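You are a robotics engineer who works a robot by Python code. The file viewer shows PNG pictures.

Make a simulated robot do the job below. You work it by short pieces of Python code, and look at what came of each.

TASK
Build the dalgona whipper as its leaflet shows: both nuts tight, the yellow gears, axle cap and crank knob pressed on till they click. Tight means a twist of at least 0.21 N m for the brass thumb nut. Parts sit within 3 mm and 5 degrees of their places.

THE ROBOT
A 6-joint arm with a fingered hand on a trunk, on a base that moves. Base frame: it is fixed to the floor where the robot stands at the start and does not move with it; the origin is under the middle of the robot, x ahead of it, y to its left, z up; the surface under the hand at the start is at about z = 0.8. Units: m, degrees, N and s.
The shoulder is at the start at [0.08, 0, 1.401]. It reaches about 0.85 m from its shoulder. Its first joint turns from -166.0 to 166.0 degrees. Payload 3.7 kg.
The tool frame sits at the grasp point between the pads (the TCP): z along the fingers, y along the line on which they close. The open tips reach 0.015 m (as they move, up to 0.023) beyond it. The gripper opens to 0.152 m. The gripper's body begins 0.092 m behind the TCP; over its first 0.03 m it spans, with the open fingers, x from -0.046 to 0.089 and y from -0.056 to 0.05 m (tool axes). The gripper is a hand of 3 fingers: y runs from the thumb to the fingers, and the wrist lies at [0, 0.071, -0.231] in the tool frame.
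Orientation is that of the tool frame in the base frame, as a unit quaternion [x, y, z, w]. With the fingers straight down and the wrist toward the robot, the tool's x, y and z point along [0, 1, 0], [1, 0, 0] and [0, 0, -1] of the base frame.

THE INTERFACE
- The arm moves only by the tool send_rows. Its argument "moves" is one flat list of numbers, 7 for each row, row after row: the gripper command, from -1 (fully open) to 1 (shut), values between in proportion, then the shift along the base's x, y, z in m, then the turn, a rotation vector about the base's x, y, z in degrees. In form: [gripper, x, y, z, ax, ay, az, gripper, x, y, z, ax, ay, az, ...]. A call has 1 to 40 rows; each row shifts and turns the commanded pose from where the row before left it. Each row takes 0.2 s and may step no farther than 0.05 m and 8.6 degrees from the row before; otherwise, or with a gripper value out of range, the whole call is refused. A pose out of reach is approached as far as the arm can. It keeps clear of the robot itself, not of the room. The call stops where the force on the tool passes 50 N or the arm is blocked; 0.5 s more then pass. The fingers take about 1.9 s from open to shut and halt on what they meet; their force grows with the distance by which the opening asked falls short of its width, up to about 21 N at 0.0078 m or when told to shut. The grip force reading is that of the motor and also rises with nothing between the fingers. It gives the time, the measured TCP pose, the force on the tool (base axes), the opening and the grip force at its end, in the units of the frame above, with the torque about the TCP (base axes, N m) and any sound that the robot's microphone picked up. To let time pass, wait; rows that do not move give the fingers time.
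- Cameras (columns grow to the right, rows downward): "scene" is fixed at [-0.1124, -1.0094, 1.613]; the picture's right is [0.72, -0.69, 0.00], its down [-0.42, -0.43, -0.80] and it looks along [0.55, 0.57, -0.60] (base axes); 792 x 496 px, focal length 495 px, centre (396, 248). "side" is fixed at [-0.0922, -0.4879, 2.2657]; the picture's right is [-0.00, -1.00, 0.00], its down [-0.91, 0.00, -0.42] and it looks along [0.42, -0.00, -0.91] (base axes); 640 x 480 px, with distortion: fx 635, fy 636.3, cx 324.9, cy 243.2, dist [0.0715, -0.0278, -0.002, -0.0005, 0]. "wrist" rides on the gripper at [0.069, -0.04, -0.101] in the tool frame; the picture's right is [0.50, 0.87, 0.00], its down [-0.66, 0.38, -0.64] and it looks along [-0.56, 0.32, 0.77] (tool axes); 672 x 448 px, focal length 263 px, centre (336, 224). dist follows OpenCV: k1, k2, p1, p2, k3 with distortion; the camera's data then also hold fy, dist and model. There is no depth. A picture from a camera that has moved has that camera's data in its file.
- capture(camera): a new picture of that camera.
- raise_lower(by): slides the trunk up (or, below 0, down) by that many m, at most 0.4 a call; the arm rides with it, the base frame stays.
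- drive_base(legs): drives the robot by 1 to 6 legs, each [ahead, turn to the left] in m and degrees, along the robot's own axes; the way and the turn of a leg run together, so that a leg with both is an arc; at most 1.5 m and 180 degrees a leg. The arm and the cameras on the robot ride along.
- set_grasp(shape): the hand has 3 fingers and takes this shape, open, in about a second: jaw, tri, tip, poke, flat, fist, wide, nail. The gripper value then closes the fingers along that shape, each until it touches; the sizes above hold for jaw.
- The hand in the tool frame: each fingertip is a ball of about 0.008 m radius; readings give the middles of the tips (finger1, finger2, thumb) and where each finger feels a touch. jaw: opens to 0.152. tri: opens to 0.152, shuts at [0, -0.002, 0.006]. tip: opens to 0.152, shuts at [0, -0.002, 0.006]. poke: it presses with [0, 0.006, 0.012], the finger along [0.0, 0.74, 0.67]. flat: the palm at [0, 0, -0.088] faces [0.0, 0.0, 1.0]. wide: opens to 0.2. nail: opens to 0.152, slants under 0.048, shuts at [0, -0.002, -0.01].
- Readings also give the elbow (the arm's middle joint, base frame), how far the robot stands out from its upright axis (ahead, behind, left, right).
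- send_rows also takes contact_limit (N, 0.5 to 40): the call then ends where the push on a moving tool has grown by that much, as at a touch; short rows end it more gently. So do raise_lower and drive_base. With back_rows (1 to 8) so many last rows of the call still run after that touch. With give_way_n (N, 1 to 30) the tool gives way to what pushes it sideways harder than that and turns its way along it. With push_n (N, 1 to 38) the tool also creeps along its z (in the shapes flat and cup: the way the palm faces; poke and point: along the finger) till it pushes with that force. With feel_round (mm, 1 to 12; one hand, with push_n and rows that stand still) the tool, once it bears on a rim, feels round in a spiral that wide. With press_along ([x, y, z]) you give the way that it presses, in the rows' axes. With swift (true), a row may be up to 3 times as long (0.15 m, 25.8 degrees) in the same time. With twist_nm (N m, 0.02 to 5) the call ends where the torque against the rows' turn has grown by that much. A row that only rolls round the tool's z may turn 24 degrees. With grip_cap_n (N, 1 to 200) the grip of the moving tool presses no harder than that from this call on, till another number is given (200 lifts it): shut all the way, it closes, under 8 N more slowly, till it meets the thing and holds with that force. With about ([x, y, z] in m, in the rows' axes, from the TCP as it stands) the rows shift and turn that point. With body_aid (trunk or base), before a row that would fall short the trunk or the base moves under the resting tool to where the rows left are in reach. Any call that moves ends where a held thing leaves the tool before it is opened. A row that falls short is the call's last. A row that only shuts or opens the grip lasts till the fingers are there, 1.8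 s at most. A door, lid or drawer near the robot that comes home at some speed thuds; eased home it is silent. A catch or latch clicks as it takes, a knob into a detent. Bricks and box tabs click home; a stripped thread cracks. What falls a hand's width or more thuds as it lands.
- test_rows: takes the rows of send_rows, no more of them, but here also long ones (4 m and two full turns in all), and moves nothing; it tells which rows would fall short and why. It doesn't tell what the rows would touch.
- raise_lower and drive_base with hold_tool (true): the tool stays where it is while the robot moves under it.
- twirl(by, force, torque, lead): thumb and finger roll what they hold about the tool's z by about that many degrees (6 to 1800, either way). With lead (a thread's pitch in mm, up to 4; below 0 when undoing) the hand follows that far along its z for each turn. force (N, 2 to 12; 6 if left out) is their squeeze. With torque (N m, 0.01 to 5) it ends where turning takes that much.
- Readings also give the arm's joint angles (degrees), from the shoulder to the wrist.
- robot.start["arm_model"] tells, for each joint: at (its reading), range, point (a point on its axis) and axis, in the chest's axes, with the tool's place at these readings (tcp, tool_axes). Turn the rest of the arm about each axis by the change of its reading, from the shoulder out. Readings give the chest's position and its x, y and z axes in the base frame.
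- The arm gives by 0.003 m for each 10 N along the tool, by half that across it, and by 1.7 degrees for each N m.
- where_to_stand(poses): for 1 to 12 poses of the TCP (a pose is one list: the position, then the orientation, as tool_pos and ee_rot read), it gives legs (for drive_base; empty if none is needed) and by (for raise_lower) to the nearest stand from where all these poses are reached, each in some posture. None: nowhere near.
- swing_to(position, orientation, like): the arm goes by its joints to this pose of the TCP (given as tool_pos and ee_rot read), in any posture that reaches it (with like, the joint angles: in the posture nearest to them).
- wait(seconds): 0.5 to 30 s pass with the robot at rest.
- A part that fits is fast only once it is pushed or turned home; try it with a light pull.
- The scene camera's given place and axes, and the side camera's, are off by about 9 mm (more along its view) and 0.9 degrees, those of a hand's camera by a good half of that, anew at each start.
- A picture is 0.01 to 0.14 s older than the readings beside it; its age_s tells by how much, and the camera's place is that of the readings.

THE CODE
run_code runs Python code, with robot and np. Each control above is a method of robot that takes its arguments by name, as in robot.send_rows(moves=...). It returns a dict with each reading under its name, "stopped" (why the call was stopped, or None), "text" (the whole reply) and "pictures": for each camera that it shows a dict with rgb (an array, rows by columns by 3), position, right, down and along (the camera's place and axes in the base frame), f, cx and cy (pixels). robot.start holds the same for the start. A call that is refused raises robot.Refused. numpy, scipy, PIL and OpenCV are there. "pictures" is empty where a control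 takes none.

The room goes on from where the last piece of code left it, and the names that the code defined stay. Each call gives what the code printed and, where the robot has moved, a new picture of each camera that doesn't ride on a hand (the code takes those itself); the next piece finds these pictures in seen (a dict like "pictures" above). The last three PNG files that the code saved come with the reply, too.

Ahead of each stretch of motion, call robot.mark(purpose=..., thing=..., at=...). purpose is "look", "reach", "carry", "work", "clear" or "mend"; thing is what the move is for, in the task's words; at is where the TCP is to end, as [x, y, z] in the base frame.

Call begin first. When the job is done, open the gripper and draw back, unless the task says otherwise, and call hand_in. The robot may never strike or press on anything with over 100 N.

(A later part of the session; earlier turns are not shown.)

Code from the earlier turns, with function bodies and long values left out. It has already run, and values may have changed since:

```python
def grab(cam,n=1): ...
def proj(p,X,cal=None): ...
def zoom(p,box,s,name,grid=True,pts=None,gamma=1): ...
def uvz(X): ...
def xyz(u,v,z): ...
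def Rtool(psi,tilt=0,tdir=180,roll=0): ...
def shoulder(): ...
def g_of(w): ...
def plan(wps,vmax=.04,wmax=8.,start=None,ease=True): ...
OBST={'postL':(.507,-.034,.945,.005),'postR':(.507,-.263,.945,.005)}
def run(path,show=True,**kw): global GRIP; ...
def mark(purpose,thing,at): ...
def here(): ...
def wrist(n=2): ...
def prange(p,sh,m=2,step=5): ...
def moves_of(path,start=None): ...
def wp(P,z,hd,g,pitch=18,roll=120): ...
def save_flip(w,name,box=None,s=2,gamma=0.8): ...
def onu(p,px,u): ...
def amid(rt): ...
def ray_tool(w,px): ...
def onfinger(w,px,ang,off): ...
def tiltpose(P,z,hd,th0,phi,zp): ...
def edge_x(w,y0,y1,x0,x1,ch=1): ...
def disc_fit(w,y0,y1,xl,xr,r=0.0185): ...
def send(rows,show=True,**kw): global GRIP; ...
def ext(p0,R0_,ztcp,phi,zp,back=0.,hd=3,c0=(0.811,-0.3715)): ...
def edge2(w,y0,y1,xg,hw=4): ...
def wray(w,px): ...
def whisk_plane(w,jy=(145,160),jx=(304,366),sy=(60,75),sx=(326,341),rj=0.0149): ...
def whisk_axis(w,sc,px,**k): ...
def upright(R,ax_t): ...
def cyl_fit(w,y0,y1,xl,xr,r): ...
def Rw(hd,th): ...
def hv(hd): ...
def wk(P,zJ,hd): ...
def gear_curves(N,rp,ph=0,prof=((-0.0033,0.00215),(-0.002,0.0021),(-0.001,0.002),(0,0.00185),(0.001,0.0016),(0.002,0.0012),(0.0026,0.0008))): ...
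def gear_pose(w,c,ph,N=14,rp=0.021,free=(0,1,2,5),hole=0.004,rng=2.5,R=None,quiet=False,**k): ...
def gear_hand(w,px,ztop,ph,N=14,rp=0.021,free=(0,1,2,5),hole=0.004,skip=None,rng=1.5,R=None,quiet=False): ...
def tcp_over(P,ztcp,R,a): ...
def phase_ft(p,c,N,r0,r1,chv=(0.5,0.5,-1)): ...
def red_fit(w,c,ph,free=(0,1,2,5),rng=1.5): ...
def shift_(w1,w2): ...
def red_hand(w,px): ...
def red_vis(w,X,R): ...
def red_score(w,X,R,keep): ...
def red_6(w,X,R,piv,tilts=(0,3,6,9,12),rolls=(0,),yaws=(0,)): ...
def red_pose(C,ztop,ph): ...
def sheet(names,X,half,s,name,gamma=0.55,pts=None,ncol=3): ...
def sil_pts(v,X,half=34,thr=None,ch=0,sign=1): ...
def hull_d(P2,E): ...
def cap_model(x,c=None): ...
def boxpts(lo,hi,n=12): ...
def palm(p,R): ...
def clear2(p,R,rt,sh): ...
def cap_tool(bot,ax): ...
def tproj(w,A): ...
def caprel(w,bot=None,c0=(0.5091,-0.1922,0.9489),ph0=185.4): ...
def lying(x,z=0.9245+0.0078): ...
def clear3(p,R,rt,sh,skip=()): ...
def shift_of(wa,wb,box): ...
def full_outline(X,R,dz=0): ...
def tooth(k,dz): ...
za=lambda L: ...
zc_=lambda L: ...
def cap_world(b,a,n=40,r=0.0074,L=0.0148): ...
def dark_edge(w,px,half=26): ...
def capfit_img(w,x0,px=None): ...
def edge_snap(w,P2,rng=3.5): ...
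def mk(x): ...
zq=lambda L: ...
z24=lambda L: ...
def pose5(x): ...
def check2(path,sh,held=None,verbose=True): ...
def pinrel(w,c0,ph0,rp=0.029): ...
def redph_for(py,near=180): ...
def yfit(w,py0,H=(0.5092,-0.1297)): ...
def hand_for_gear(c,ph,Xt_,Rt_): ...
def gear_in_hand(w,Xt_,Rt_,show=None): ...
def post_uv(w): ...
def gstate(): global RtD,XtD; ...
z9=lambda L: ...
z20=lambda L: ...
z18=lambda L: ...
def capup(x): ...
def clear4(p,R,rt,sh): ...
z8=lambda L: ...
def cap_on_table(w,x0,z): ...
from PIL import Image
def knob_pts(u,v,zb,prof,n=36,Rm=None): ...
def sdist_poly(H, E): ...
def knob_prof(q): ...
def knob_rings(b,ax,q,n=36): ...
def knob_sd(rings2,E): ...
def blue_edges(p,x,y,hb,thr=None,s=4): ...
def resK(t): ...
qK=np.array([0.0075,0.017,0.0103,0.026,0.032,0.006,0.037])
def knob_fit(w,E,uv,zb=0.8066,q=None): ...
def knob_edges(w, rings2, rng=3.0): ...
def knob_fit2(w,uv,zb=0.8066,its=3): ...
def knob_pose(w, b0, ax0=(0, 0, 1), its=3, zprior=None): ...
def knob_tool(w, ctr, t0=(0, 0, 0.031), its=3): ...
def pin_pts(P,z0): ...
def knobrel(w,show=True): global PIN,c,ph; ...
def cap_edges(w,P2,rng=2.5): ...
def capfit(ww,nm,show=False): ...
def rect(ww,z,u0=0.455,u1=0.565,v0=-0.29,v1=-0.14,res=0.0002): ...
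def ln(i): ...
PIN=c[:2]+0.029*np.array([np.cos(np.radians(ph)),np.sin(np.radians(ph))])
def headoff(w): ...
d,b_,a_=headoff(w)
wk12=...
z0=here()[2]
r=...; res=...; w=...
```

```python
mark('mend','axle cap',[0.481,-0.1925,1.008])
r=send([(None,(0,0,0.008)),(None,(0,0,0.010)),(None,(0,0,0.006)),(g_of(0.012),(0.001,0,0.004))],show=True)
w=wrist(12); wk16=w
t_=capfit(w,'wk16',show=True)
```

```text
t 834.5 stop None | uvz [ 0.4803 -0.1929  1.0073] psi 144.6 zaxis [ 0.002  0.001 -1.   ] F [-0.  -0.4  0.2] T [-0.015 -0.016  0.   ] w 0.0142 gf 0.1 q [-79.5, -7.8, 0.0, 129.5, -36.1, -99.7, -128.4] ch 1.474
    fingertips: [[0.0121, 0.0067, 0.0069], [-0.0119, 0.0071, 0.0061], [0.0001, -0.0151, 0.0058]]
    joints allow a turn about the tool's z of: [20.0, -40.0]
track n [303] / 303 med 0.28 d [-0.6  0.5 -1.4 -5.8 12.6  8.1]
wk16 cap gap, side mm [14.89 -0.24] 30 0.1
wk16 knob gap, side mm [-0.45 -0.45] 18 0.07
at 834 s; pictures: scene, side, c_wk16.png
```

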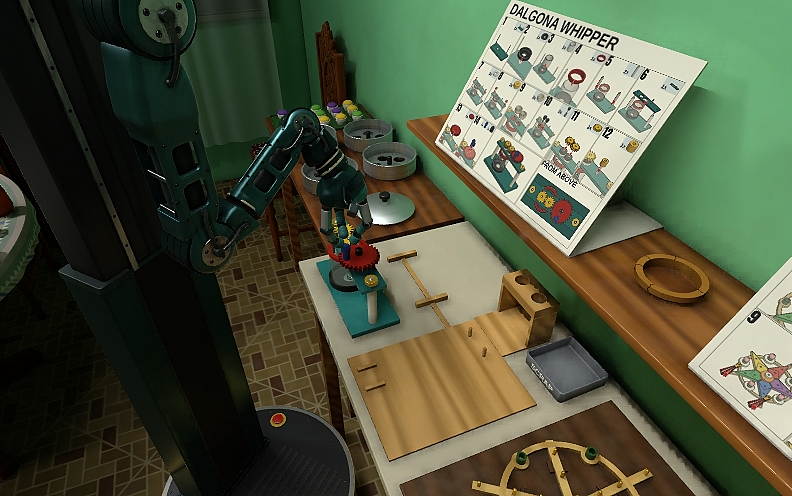

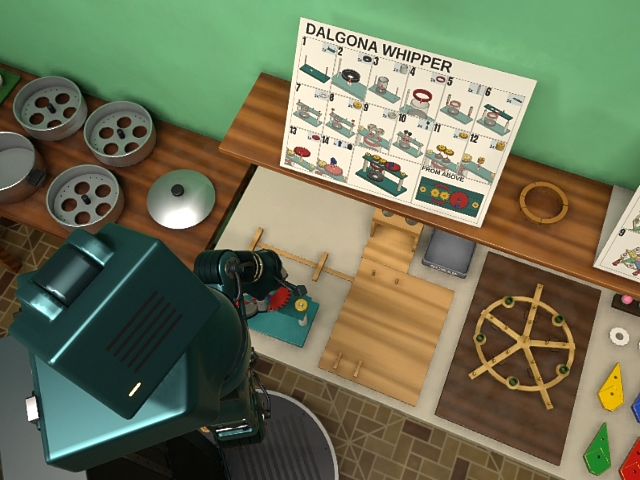

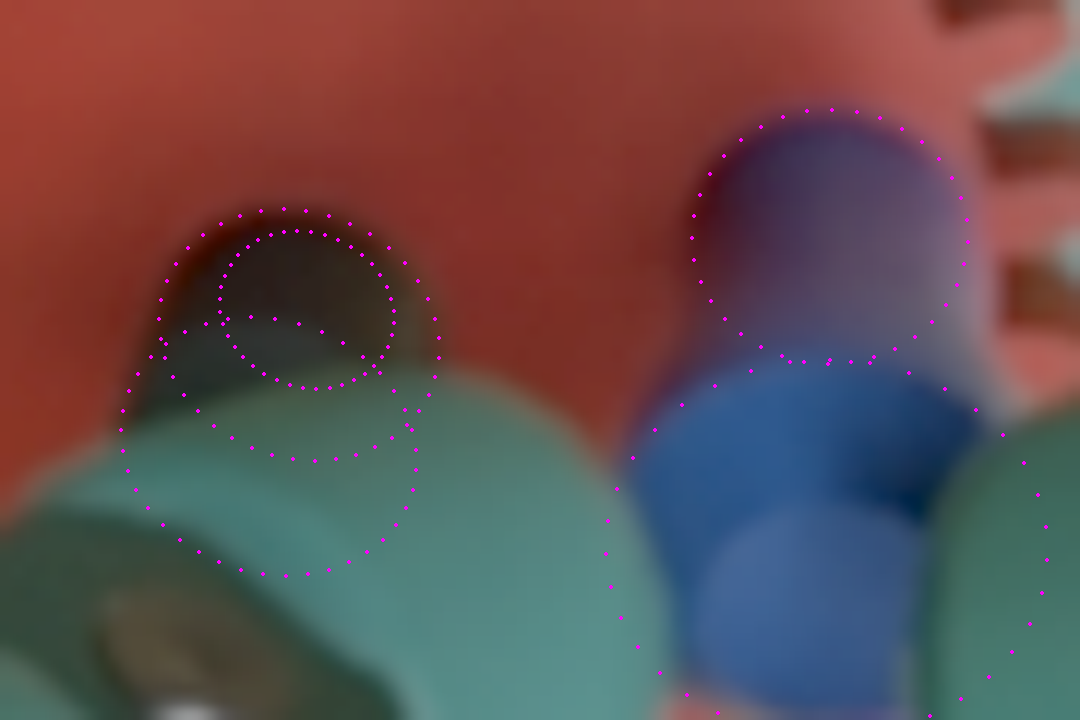

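```python
OBST['knob']=(0.480,-0.1936,0.986,0.0105); OBST.pop('pin',None)
sh=np.array(shoulder()[0])
print(prange([0.5092,-0.192,1.005],sh),prange([0.5092,-0.192,0.98],sh))
wps=[([0.495,-0.1925,1.0075],Rtool(163),1),([0.5085,-0.192,1.004],Rtool(180),1),([0.5092,-0.192,0.9875],Rtool(180),1)]
path=plan(wps,vmax=0.009,wmax=7)
print(len(path)); check2(path,sh,verbose=True)
t_=robot.test_rows(moves=moves_of(path))['text']; print(t_[:200])
```

```text
[(120, 185), (205, 270)] [(115, 185), (205, 275)]
8
[ 0.483 -0.193  1.007] [ -79.   -8.    0.  130.  -34.  -97. -131.] table 0.185 trunk 0.085 obst 0.006 shelf 0.153 margin 17
[ 0.489 -0.193  1.007] [ -77.   -8.    0.  130.  -31.  -94. -137.] table 0.185 trunk 0.084 obst 0.006 shelf 0.147 margin 17
[ 0.494 -0.193  1.007] [ -75.   -9.    0.  130.  -26.  -90. -144.] table 0.185 trunk 0.083 obst 0.006 shelf 0.140 margin 17
[ 0.5   -0.192  1.007] [ -73.   -9.    0.  130.  -21.  -87. -151.] table 0.185 trunk 0.083 obst 0.007 shelf 0.133 margin 17
[ 0.507 -0.192  1.005] [ -70.   -8.    0.  129.  -16.  -84. -159.] table 0.183 trunk 0.082 obst 0.008 shelf 0.126 margin 13
[ 0.509 -0.192  1.001] [ -69.   -9.    0.  129.  -12.  -82. -163.] table 0.179 trunk 0.081 obst 0.007 shelf 0.119 margin 9
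[ 0.509 -0.192  0.992] [ -69.   -9.    0.  127.  -12.  -80. -163.] table 0.170 trunk 0.080 obst 0.005 shelf 0.120 margin 9
[ 0.509 -0.192  0.988] [ -69.  -10.    0.  126.  -12.  -79. -163.] table 0.165 trunk 0.080 obst 0.005 shelf 0.121 margin 9
max dq [2. 1. 0. 2. 5. 4. 7.]
every row is in reach
fingertips at the last pose, as now bent (base frame): [[0.399, -0.367, 0.982], [0.407, -0.345, 0.982], [0.423, -0.363, 0.982]]
at 834 s; pictures: scene, side
```

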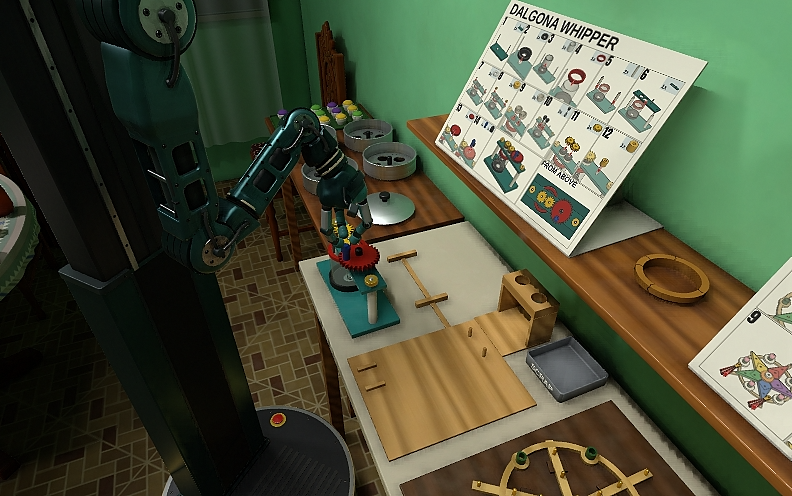

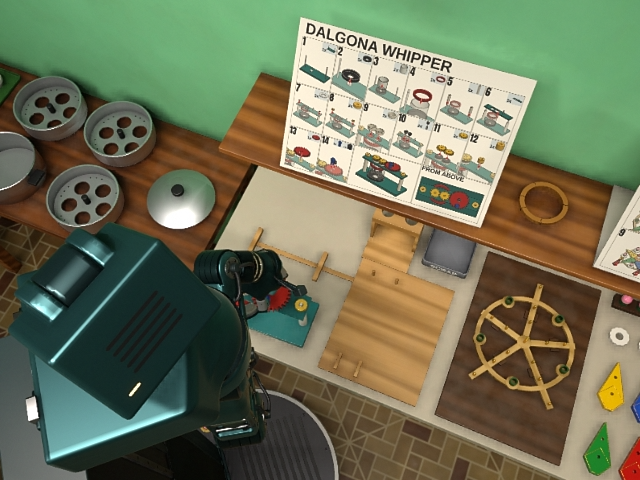

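```python
mark('mend','axle cap',[0.5092,-0.192,0.9875])
r=run(path,show=True,grip_cap_n=200)
w=wrist(8); wk17=w
res=red_fit(w,np.array([0.5092,-0.192,0.9487]),183.0,free=(0,1,2,3,4,5)); c=np.array(res[0]); ph=float(res[1]); print(c,ph,here(),np.round(1000*(c-here()),1))
zoom(w,(280,130,420,250),7,'z.png',grid=False,pts=proj(w,capup([c[0],c[1],c[2]+0.0028])),gamma=0.6)
```

```text
t 836.6 stop None | uvz [ 0.5094 -0.1906  0.9868] psi -179.9 zaxis [-0.    -0.007 -1.   ] F [-0.3  0.2 -0.3] T [-0.021 -0.029 -0.01 ] w 0.0 gf 20.6 q [-69.4, -9.4, 0.0, 126.0, -12.8, -78.7, -162.6] ch 1.474
    fingertips: [[0.0061, 0.0038, 0.0058], [-0.0059, 0.0033, 0.0072], [0.0011, -0.0061, 0.0061]]
    joints allow a turn about the tool's z of: [70.0, 0.0]
track n [258] / 258 med 0.19 d [-0.5 -0.   0.6 -4.   0.2  0.1]
[ 0.5087 -0.1922  0.9493] 183.0080599639669 [ 0.5096 -0.1911  0.9866] [ -0.9  -1.1 -37.3]
at 837 s; pictures: scene, side, z.png
```

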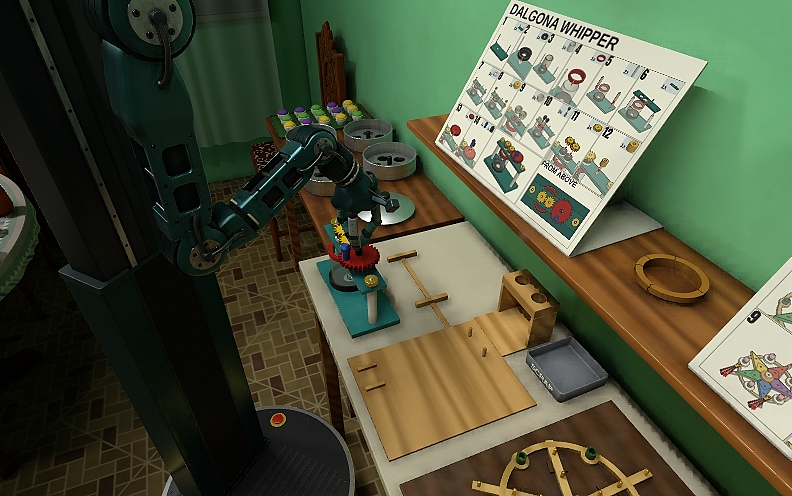

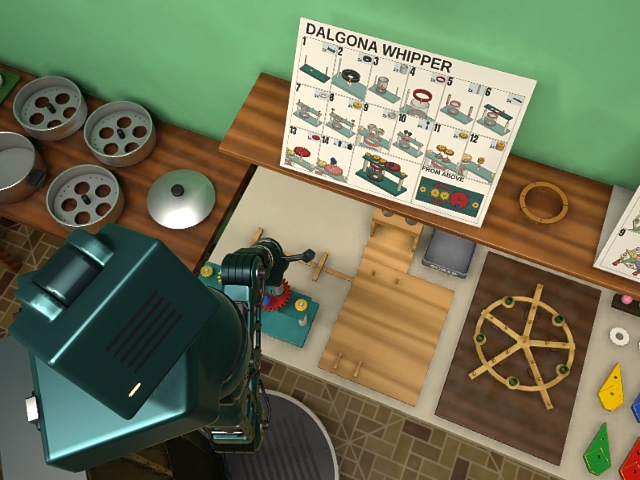

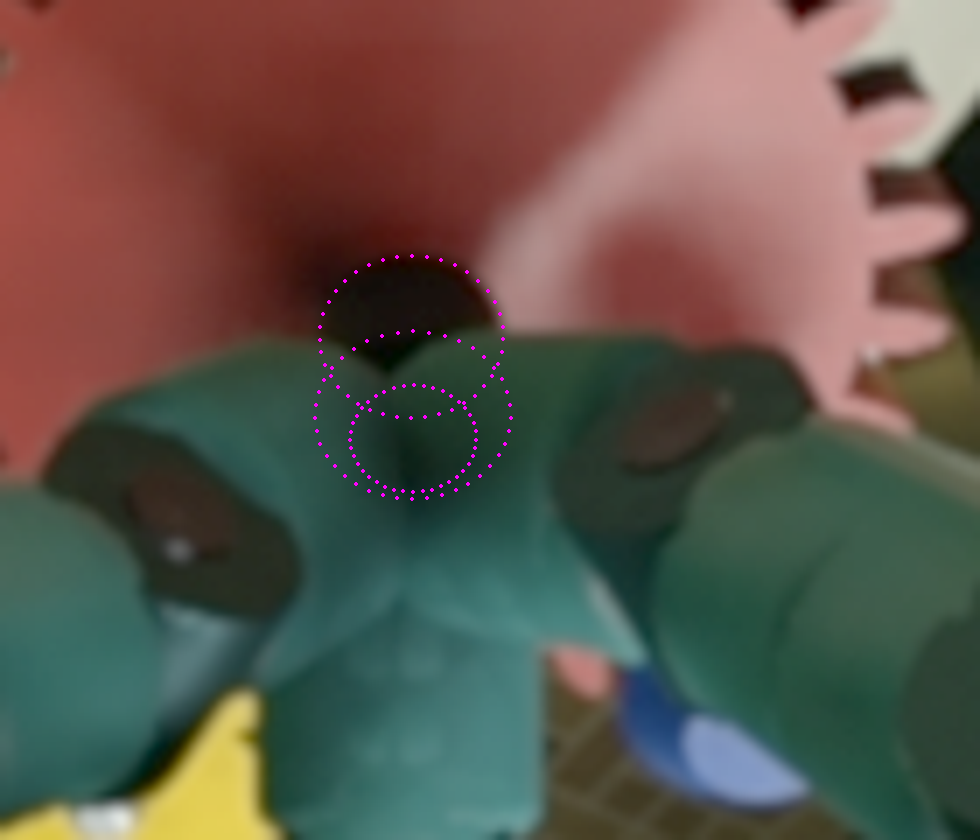

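```python
mark('work','axle cap',[0.509,-0.192,0.980])
r=send([(None,(-0.0002,-0.0006,0))]+[(None,(0,0,0))]*7,show=True,push_n=15)
print([l for l in r['text'].split('\n') if 'heard' in l])
w=wrist(6); wk18=w
zoom(w,(280,130,420,250),7,'z.png',grid=False,gamma=0.6)
```

```text
t 838.3 stop None | uvz [ 0.5088 -0.1912  0.9816] psi -180.0 zaxis [ 0.004 -0.005 -1.   ] F [-1.7  0.9 17.5] T [-0.021  0.056 -0.02 ] w 0.0 gf 5.0 q [-69.3, -9.8, 0.0, 125.1, -12.8, -77.1, -162.3] ch 1.474
    mean force: [-1.02, 1.45, 14.26]
    fingertips: [[0.0051, 0.0033, 0.0056], [-0.0054, 0.0042, 0.0066], [0.0004, -0.0082, 0.0059]]
    touch: [[0.0025, 0.002, 0.0108], -, -]
    joints allow a turn about the tool's z of: [70.0, 0.0]
    heard: snap
['heard: snap']
at 838 s; pictures: scene, side, z.png
```

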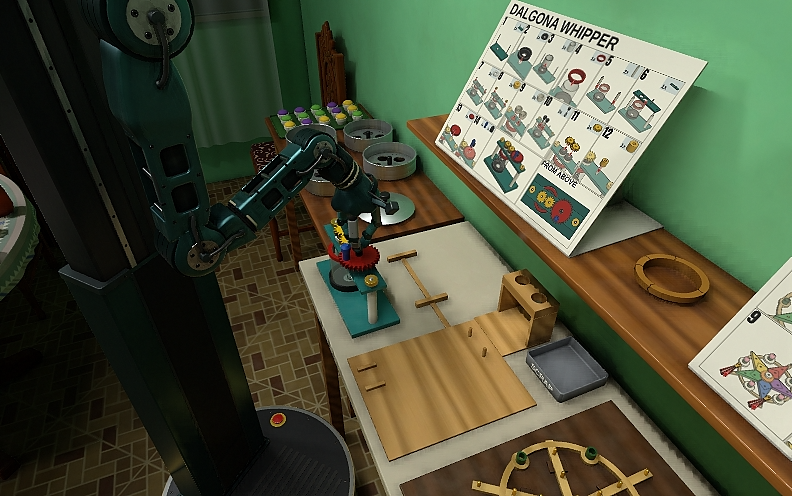

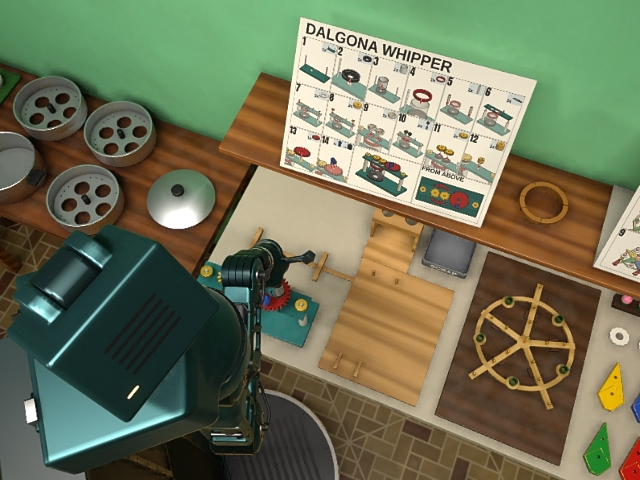

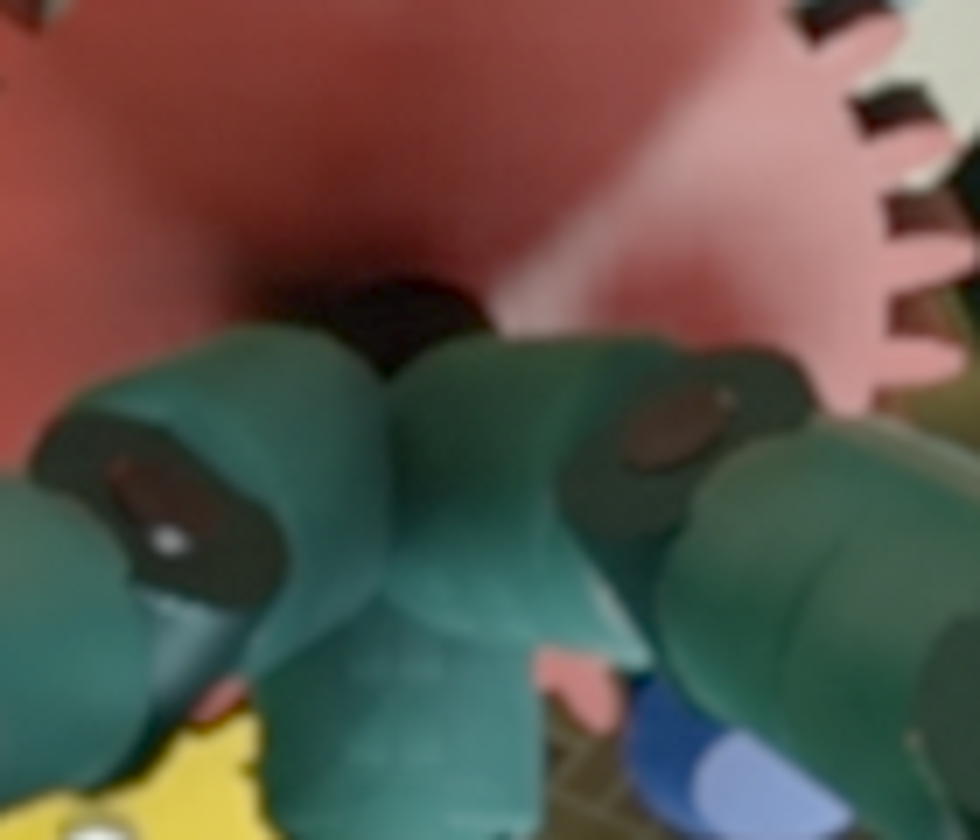

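```python
mark('clear','axle cap',[0.509,-0.197,1.015])
wps=[([0.5092,-0.1915,0.992],Rtool(180),None),([0.5092,-0.1915,1.007],Rtool(180),None),([0.509,-0.197,1.016],Rtool(168),g_of(0.04))]
path=plan(wps,vmax=0.012,wmax=7)
check2(path,sh,verbose=True)
t_=robot.test_rows(moves=moves_of(path))['text']; print(t_[:60])
assert 'every row is in reach' in t_
r=run(path,show=True)
print([l for l in r['text'].split('\n') if 'heard' in l])
w=wrist(12); wk19=w
t_=capfit(w,'wk19',show=True)
Image.fromarray(w['rgb']).resize((1344,896),Image.LANCZOS).save('w_full.png')
```

```text
[ 0.509 -0.191  0.987] [ -69.  -10.    0.  126.  -13.  -78. -162.] table 0.165 trunk 0.080 obst 0.004 shelf 0.121 margin 10
[ 0.509 -0.192  0.999] [ -69.   -9.    0.  128.  -12.  -81. -163.] table 0.177 trunk 0.081 obst 0.006 shelf 0.119 margin 9
[ 0.509 -0.192  1.009] [ -70.   -8.    0.  130.  -14.  -84. -162.] table 0.187 trunk 0.083 obst 0.013 shelf 0.120 margin 10
[ 0.509 -0.195  1.015] [ -71.   -7.    0.  130.  -18.  -87. -156.] table 0.193 trunk 0.085 obst 0.017 shelf 0.123 margin 16
[ 0.509 -0.197  1.016] [ -71.   -7.    0.  130.  -21.  -89. -153.] table 0.194 trunk 0.086 obst 0.018 shelf 0.123 margin 17
max dq [1. 1. 0. 2. 5. 3. 6.]
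every row is in reach
fingertips at the last pose, as now be
t 839.8 stop None | uvz [ 0.5093 -0.1982  1.0108] psi 168.2 zaxis [ 0.002  0.006 -1.   ] F [-0.9  0.9  0.6] T [0.019 0.007 0.   ] w 0.0345 gf 0.0 q [-70.6, -7.3, 0.0, 129.6, -20.0, -87.1, -153.0] ch 1.473
    fingertips: [[0.0221, 0.0137, 0.0059], [-0.0221, 0.0136, 0.0056], [0.0002, -0.0273, 0.006]]
    joints allow a turn about the tool's z of: [50.0, -10.0]
[]
track n [328] / 330 med 0.20 d [ -1.1  -0.4   0.8   2.6 -11.2   5.6]
wk19 cap gap, side mm [14.02  0.26] 53 0.11
wk19 knob gap, side mm [-4.59 -2.49] 9 0.42
at 840 s; pictures: scene, side, c_wk19.png, w_full.png
```

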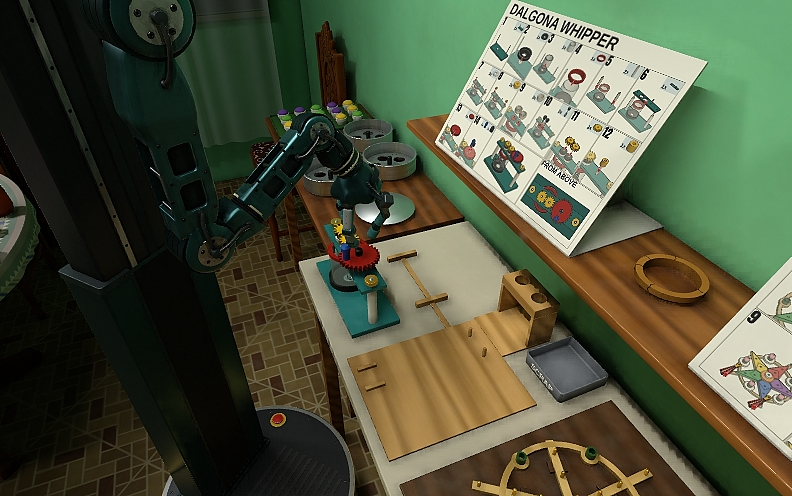

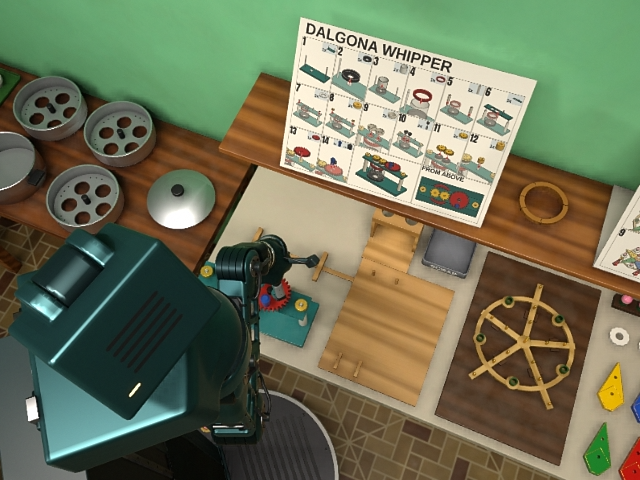

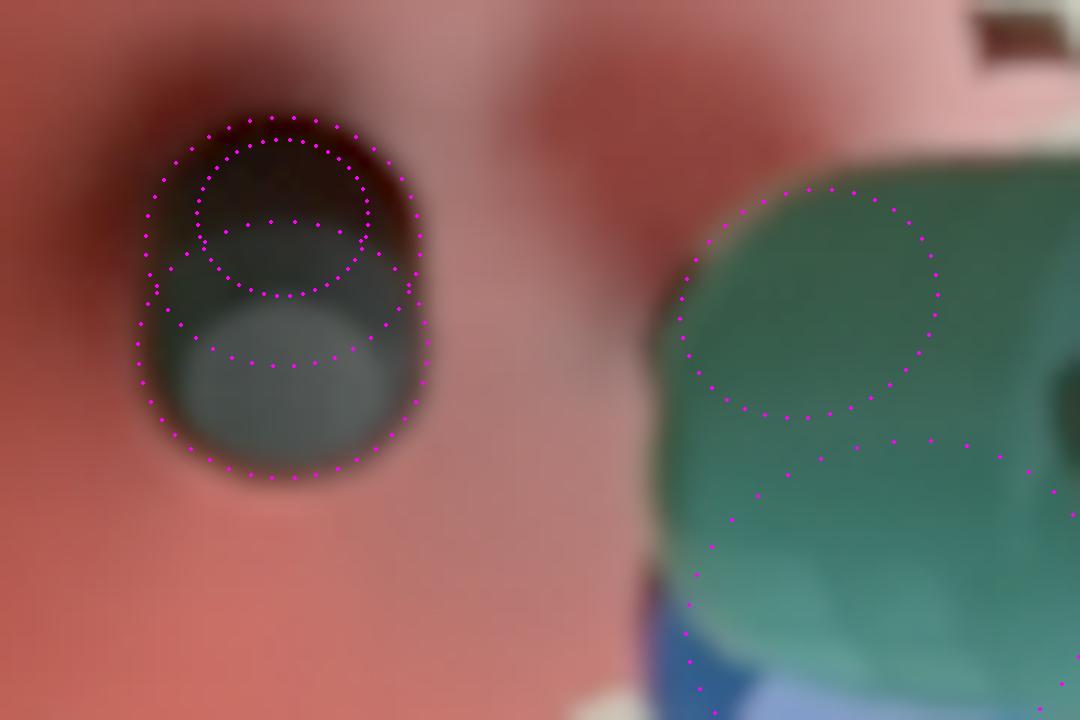

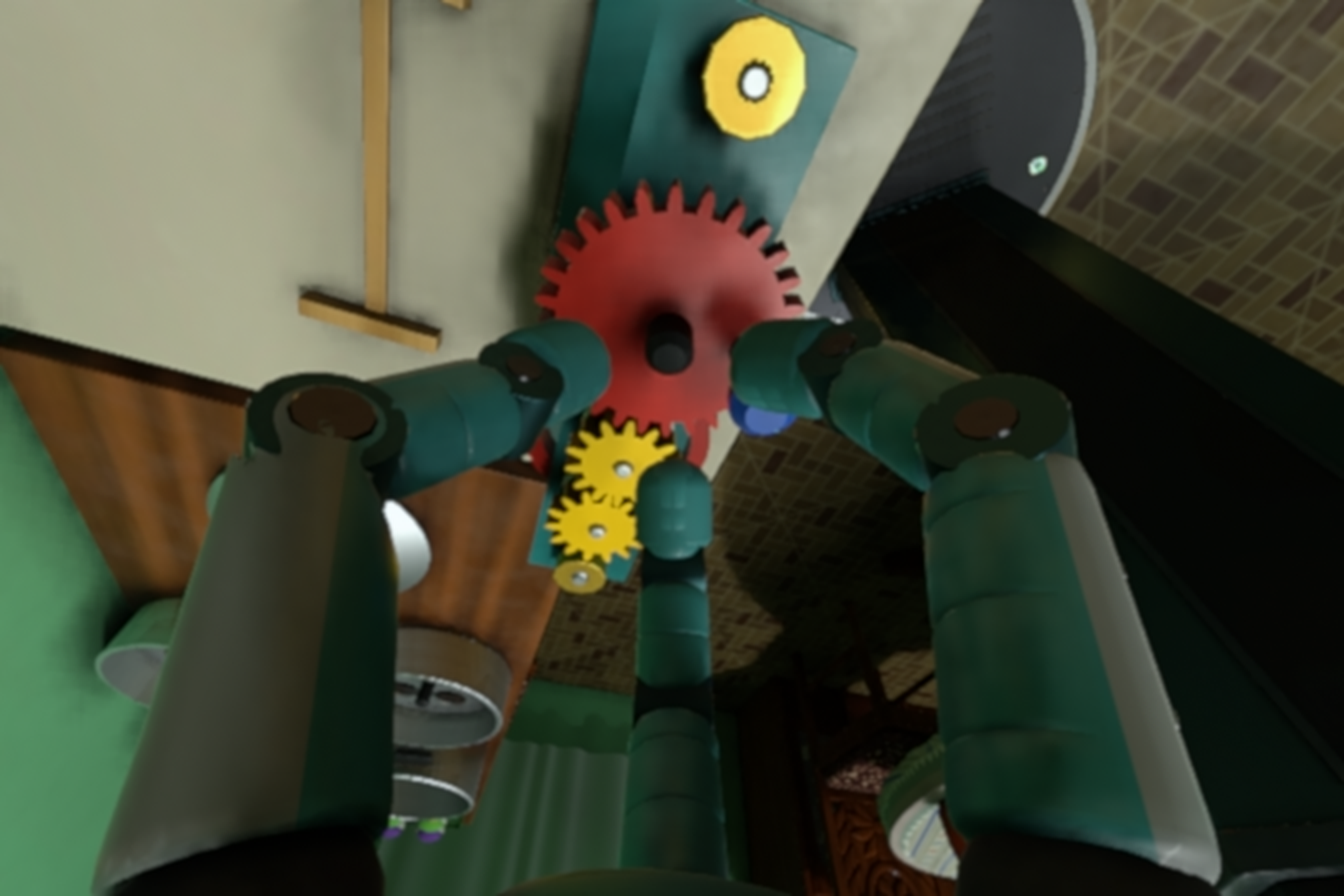

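```python
mark('clear','dalgona whipper',[0.52,-0.42,1.03])
wps=[([0.510,-0.235,1.024],Rtool(160),g_of(0.06)),([0.515,-0.33,1.03],Rtool(145),-0.6),([0.52,-0.42,1.03],Rtool(135),-1)]
path=plan(wps,vmax=0.03)
check2(path,sh,verbose=True)
t_=robot.test_rows(moves=moves_of(path))['text']; print(t_[:60])
assert 'every row is in reach' in t_
r=run(path+[path[-1]] if False else path,show=True)
print([l for l in r['text'].split('\n') if 'heard' in l])
scF=grab('scene',10); sdF=grab('side',10); wF=wrist(6)
zoom(scF,(300,205,420,345),7,'f_scene.png',grid=False,gamma=0.7)
zoom(sdF,(190,250,330,355),8,'f_side.png',grid=False,gamma=0.7)
zoom(sdF,(275,125,505,230),6,'f_leaf.png',grid=False,gamma=1)
```

```text
[ 0.509 -0.211  1.016] [ -68.   -7.    0.  131.  -20.  -89. -153.] table 0.194 trunk 0.084 obst 0.020 shelf 0.123 margin 16
[ 0.51  -0.238  1.024] [ -63.   -7.    0.  133.  -21.  -91. -153.] table 0.202 trunk 0.085 obst 0.035 shelf 0.123 margin 14
[ 0.511 -0.266  1.027] [ -58.   -7.    0.  133.  -20.  -91. -154.] table 0.205 trunk 0.084 obst 0.055 shelf 0.122 margin 14
[ 0.513 -0.294  1.029] [ -52.   -6.    0.  133.  -19.  -91. -156.] table 0.207 trunk 0.086 obst 0.073 shelf 0.122 margin 14
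[ 0.515 -0.322  1.03 ] [ -46.   -5.    0.  132.  -19.  -91. -157.] table 0.208 trunk 0.088 obst 0.081 shelf 0.121 margin 15
[ 0.516 -0.35   1.03 ] [ -40.   -4.    0.  131.  -17.  -90. -158.] table 0.208 trunk 0.091 obst 0.095 shelf 0.120 margin 14
[ 0.518 -0.378  1.03 ] [ -35.   -3.    0.  130.  -16.  -90. -160.] table 0.208 trunk 0.095 obst 0.113 shelf 0.118 margin 12
[ 0.519 -0.406  1.03 ] [ -30.   -1.    0.  127.  -15.  -89. -162.] table 0.208 trunk 0.101 obst 0.134 shelf 0.117 margin 10
[ 0.52 -0.42  1.03] [ -27.    0.    0.  126.  -14.  -89. -162.] table 0.208 trunk 0.104 obst 0.144 shelf 0.116 margin 10
max dq [6. 2. 0. 2. 1. 2. 2.]
every row is in reach
fingertips at the last pose, as now be
t 842.0 stop None | uvz [ 0.5209 -0.4191  1.0302] psi 135.1 zaxis [-0.007  0.01  -1.   ] F [0.5 0.5 1. ] T [-0.002 -0.022 -0.03 ] w 0.1128 gf 0.0 q [-27.0, 0.8, 0.0, 126.1, -13.7, -89.6, -162.5] ch 1.473
    fingertips: [[0.0571, 0.0337, 0.0073], [-0.0581, 0.0325, 0.0071], [0.0001, -0.0671, 0.0068]]
    joints allow a turn about the tool's z of: [50.0, -10.0]
[]
at 842 s; pictures: scene, side, f_scene.png, f_side.png, f_leaf.png
```

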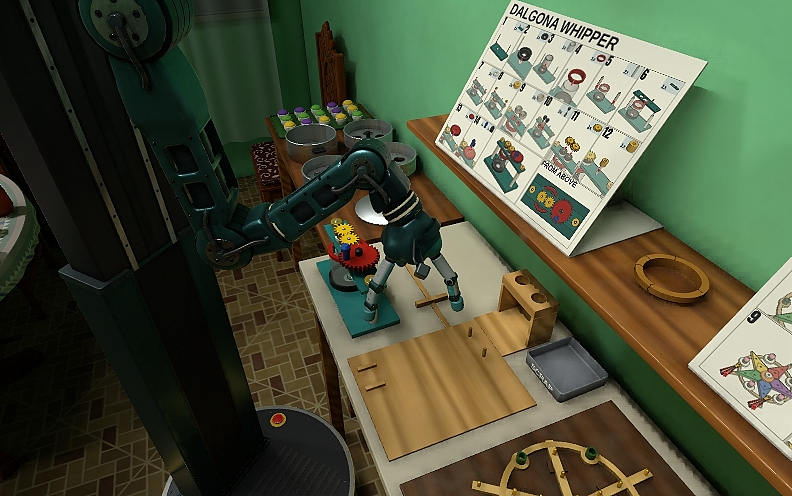

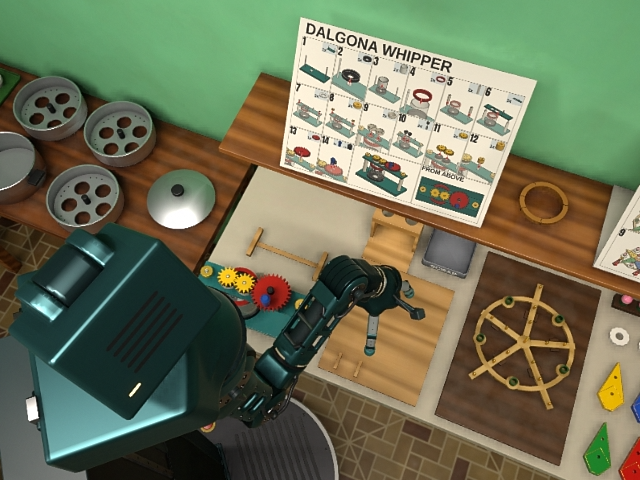

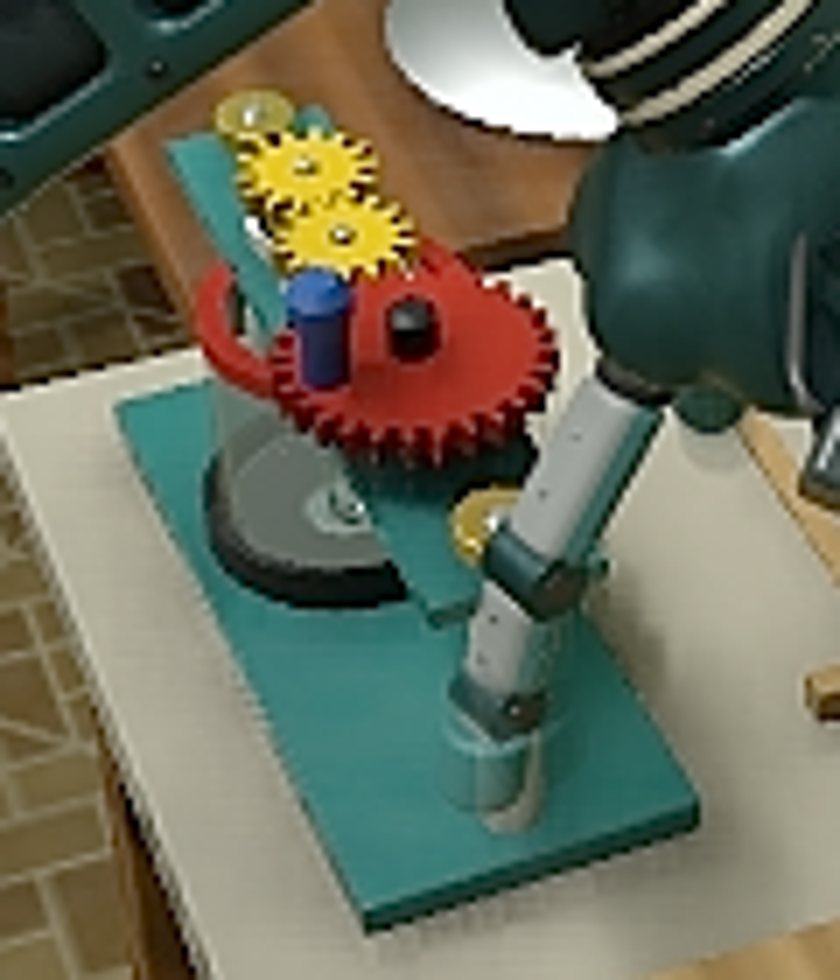

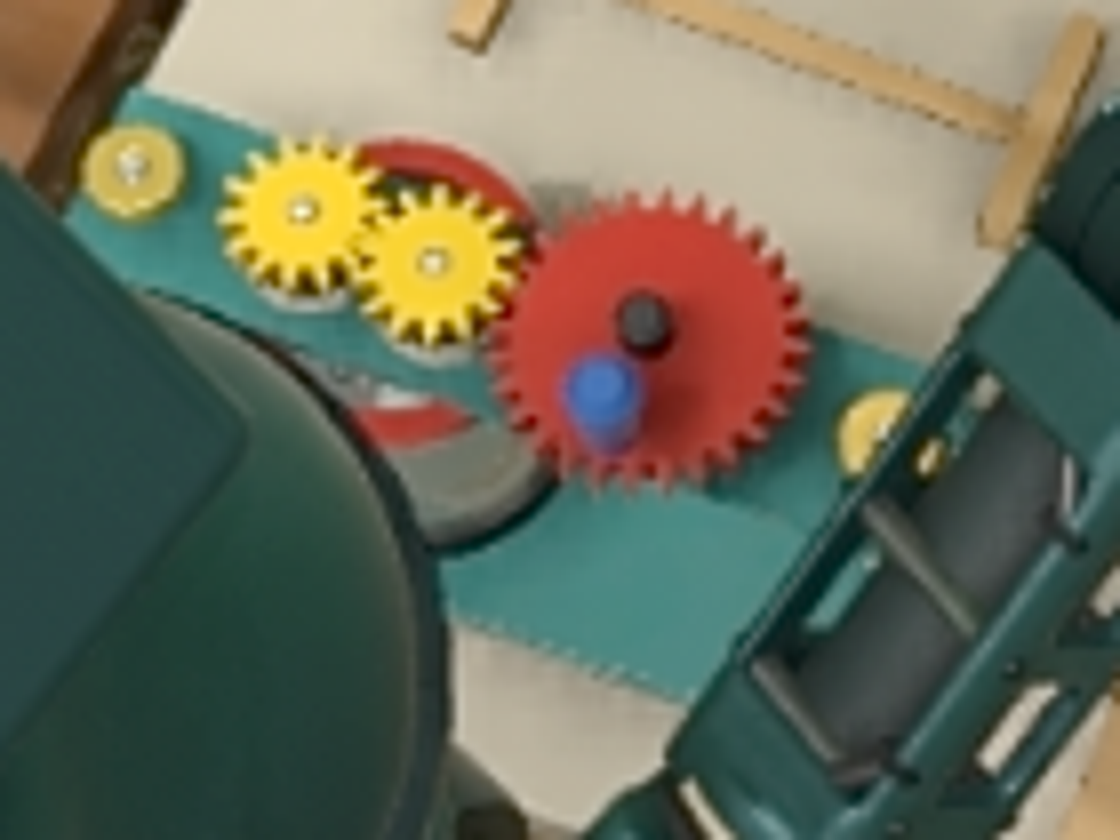

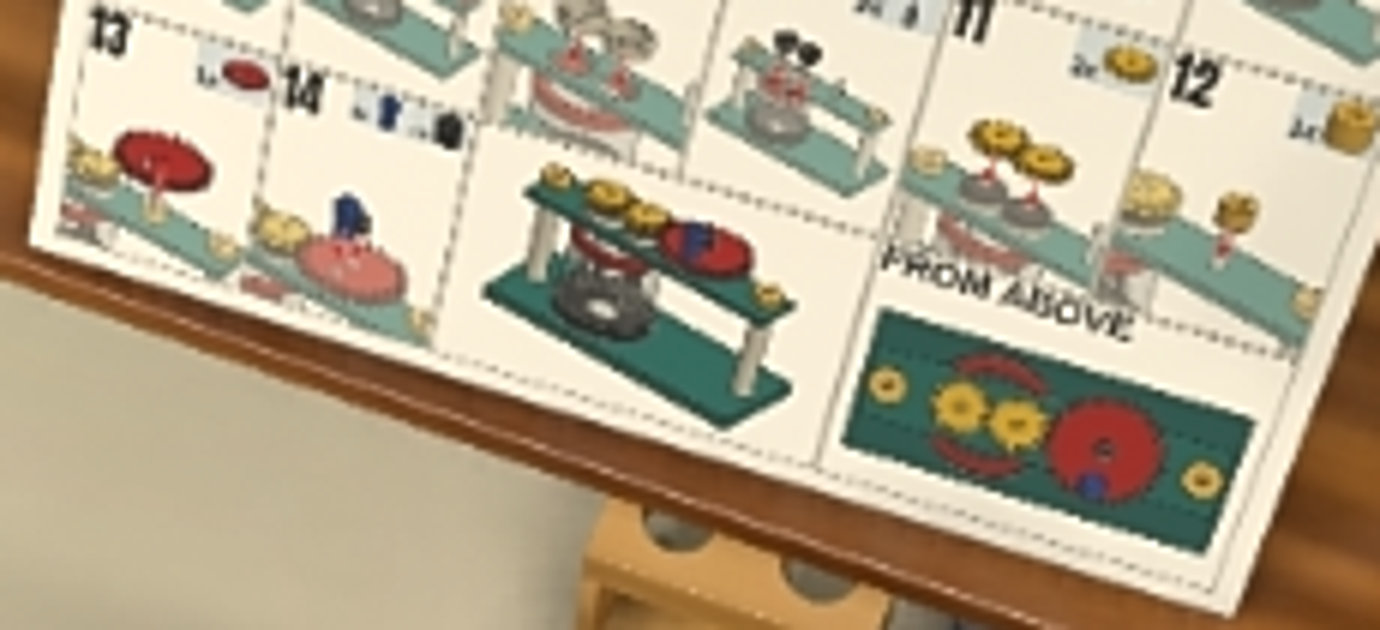

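```python
def rect2(ww,z,u0=0.478,u1=0.542,v0=-0.16,v1=-0.015,res=0.0002):
    return rect(ww,z,u0,u1,v0,v1,res)
ims=[]
for nm in ('wk3','wk4','wk7','wk13','wk19','wF'):
    ims.append(rect2(globals()[nm],0.9495))
out=np.hstack(ims[:5])
Image.fromarray((255*(np.clip(out,0,255)/255)**0.8).astype(np.uint8)).save('cmp.png')
def stub_rel(ww,g):
    # gear centre from its teeth tips/yellow blob vs stub centre, on the plane of the gear's top
    A_=rect(ww,0.9495,g[0]-0.012,g[0]+0.012,g[1]-0.012,g[1]+0.016,0.0001)
    m=(A_[...,2]>0.55*A_[...,0])&(A_.sum(2)>330)
    yy,xx=np.nonzero(m); return np.round([ (g[0]+0.012-xx.mean()*1e-4)*1000,(g[1]-0.012+yy.mean()*1e-4)*1000],1),m.sum()
for nm in ('wk3','wk4','wk5','wk7','wk13','wk15','wk19'):
    print(nm,stub_rel(globals()[nm],(0.5092,-0.1302)))
Image.fromarray(wF['rgb']).resize((1344,896),Image.LANCZOS).save('w_full.png')
```

```text
wk3 (array([ 507.9, -126.4]), np.int64(2908))
wk4 (array([ 507.7, -126.6]), np.int64(3062))
wk5 (array([ 507.7, -126.2]), np.int64(2385))
wk7 (array([ 508.1, -126.7]), np.int64(3450))
wk13 (array([ 507.7, -125.8]), np.int64(3030))
wk15 (array([ 507.7, -127. ]), np.int64(2216))
wk19 (array([ 507.2, -126.7]), np.int64(3803))
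at 842 s; pictures: cmp.png, w_full.png
```

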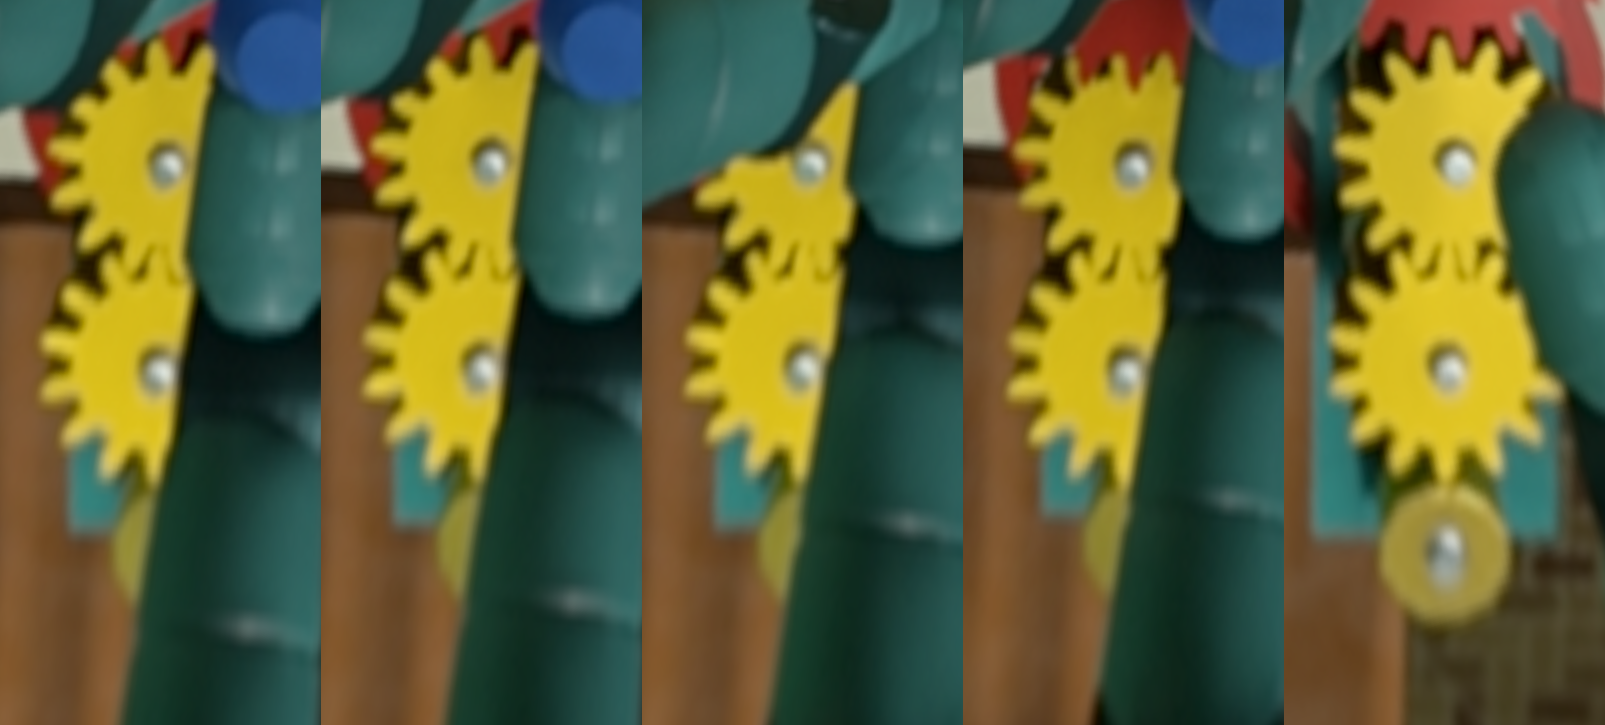

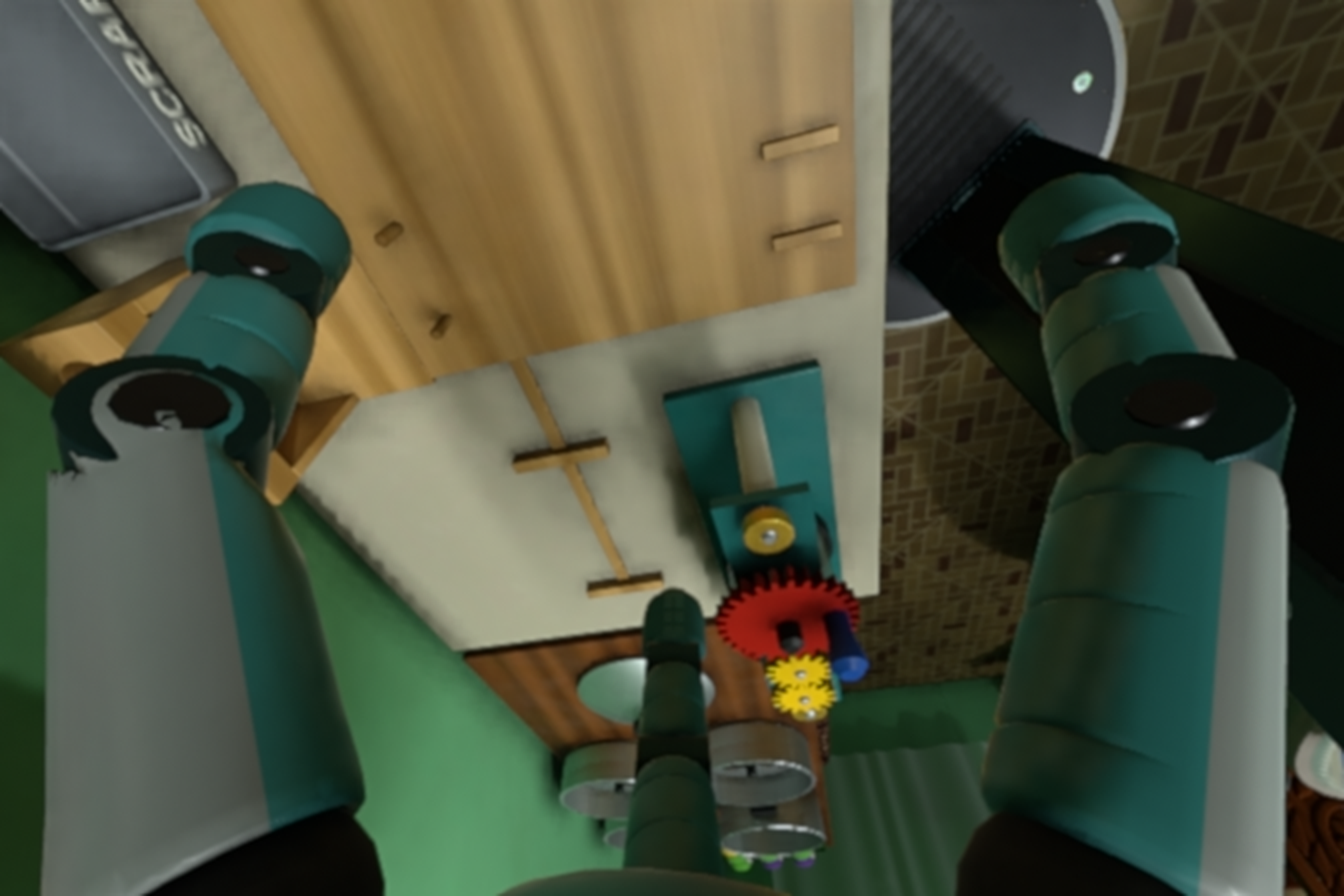

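Request:
hand_in()

```text
Handed in.
```

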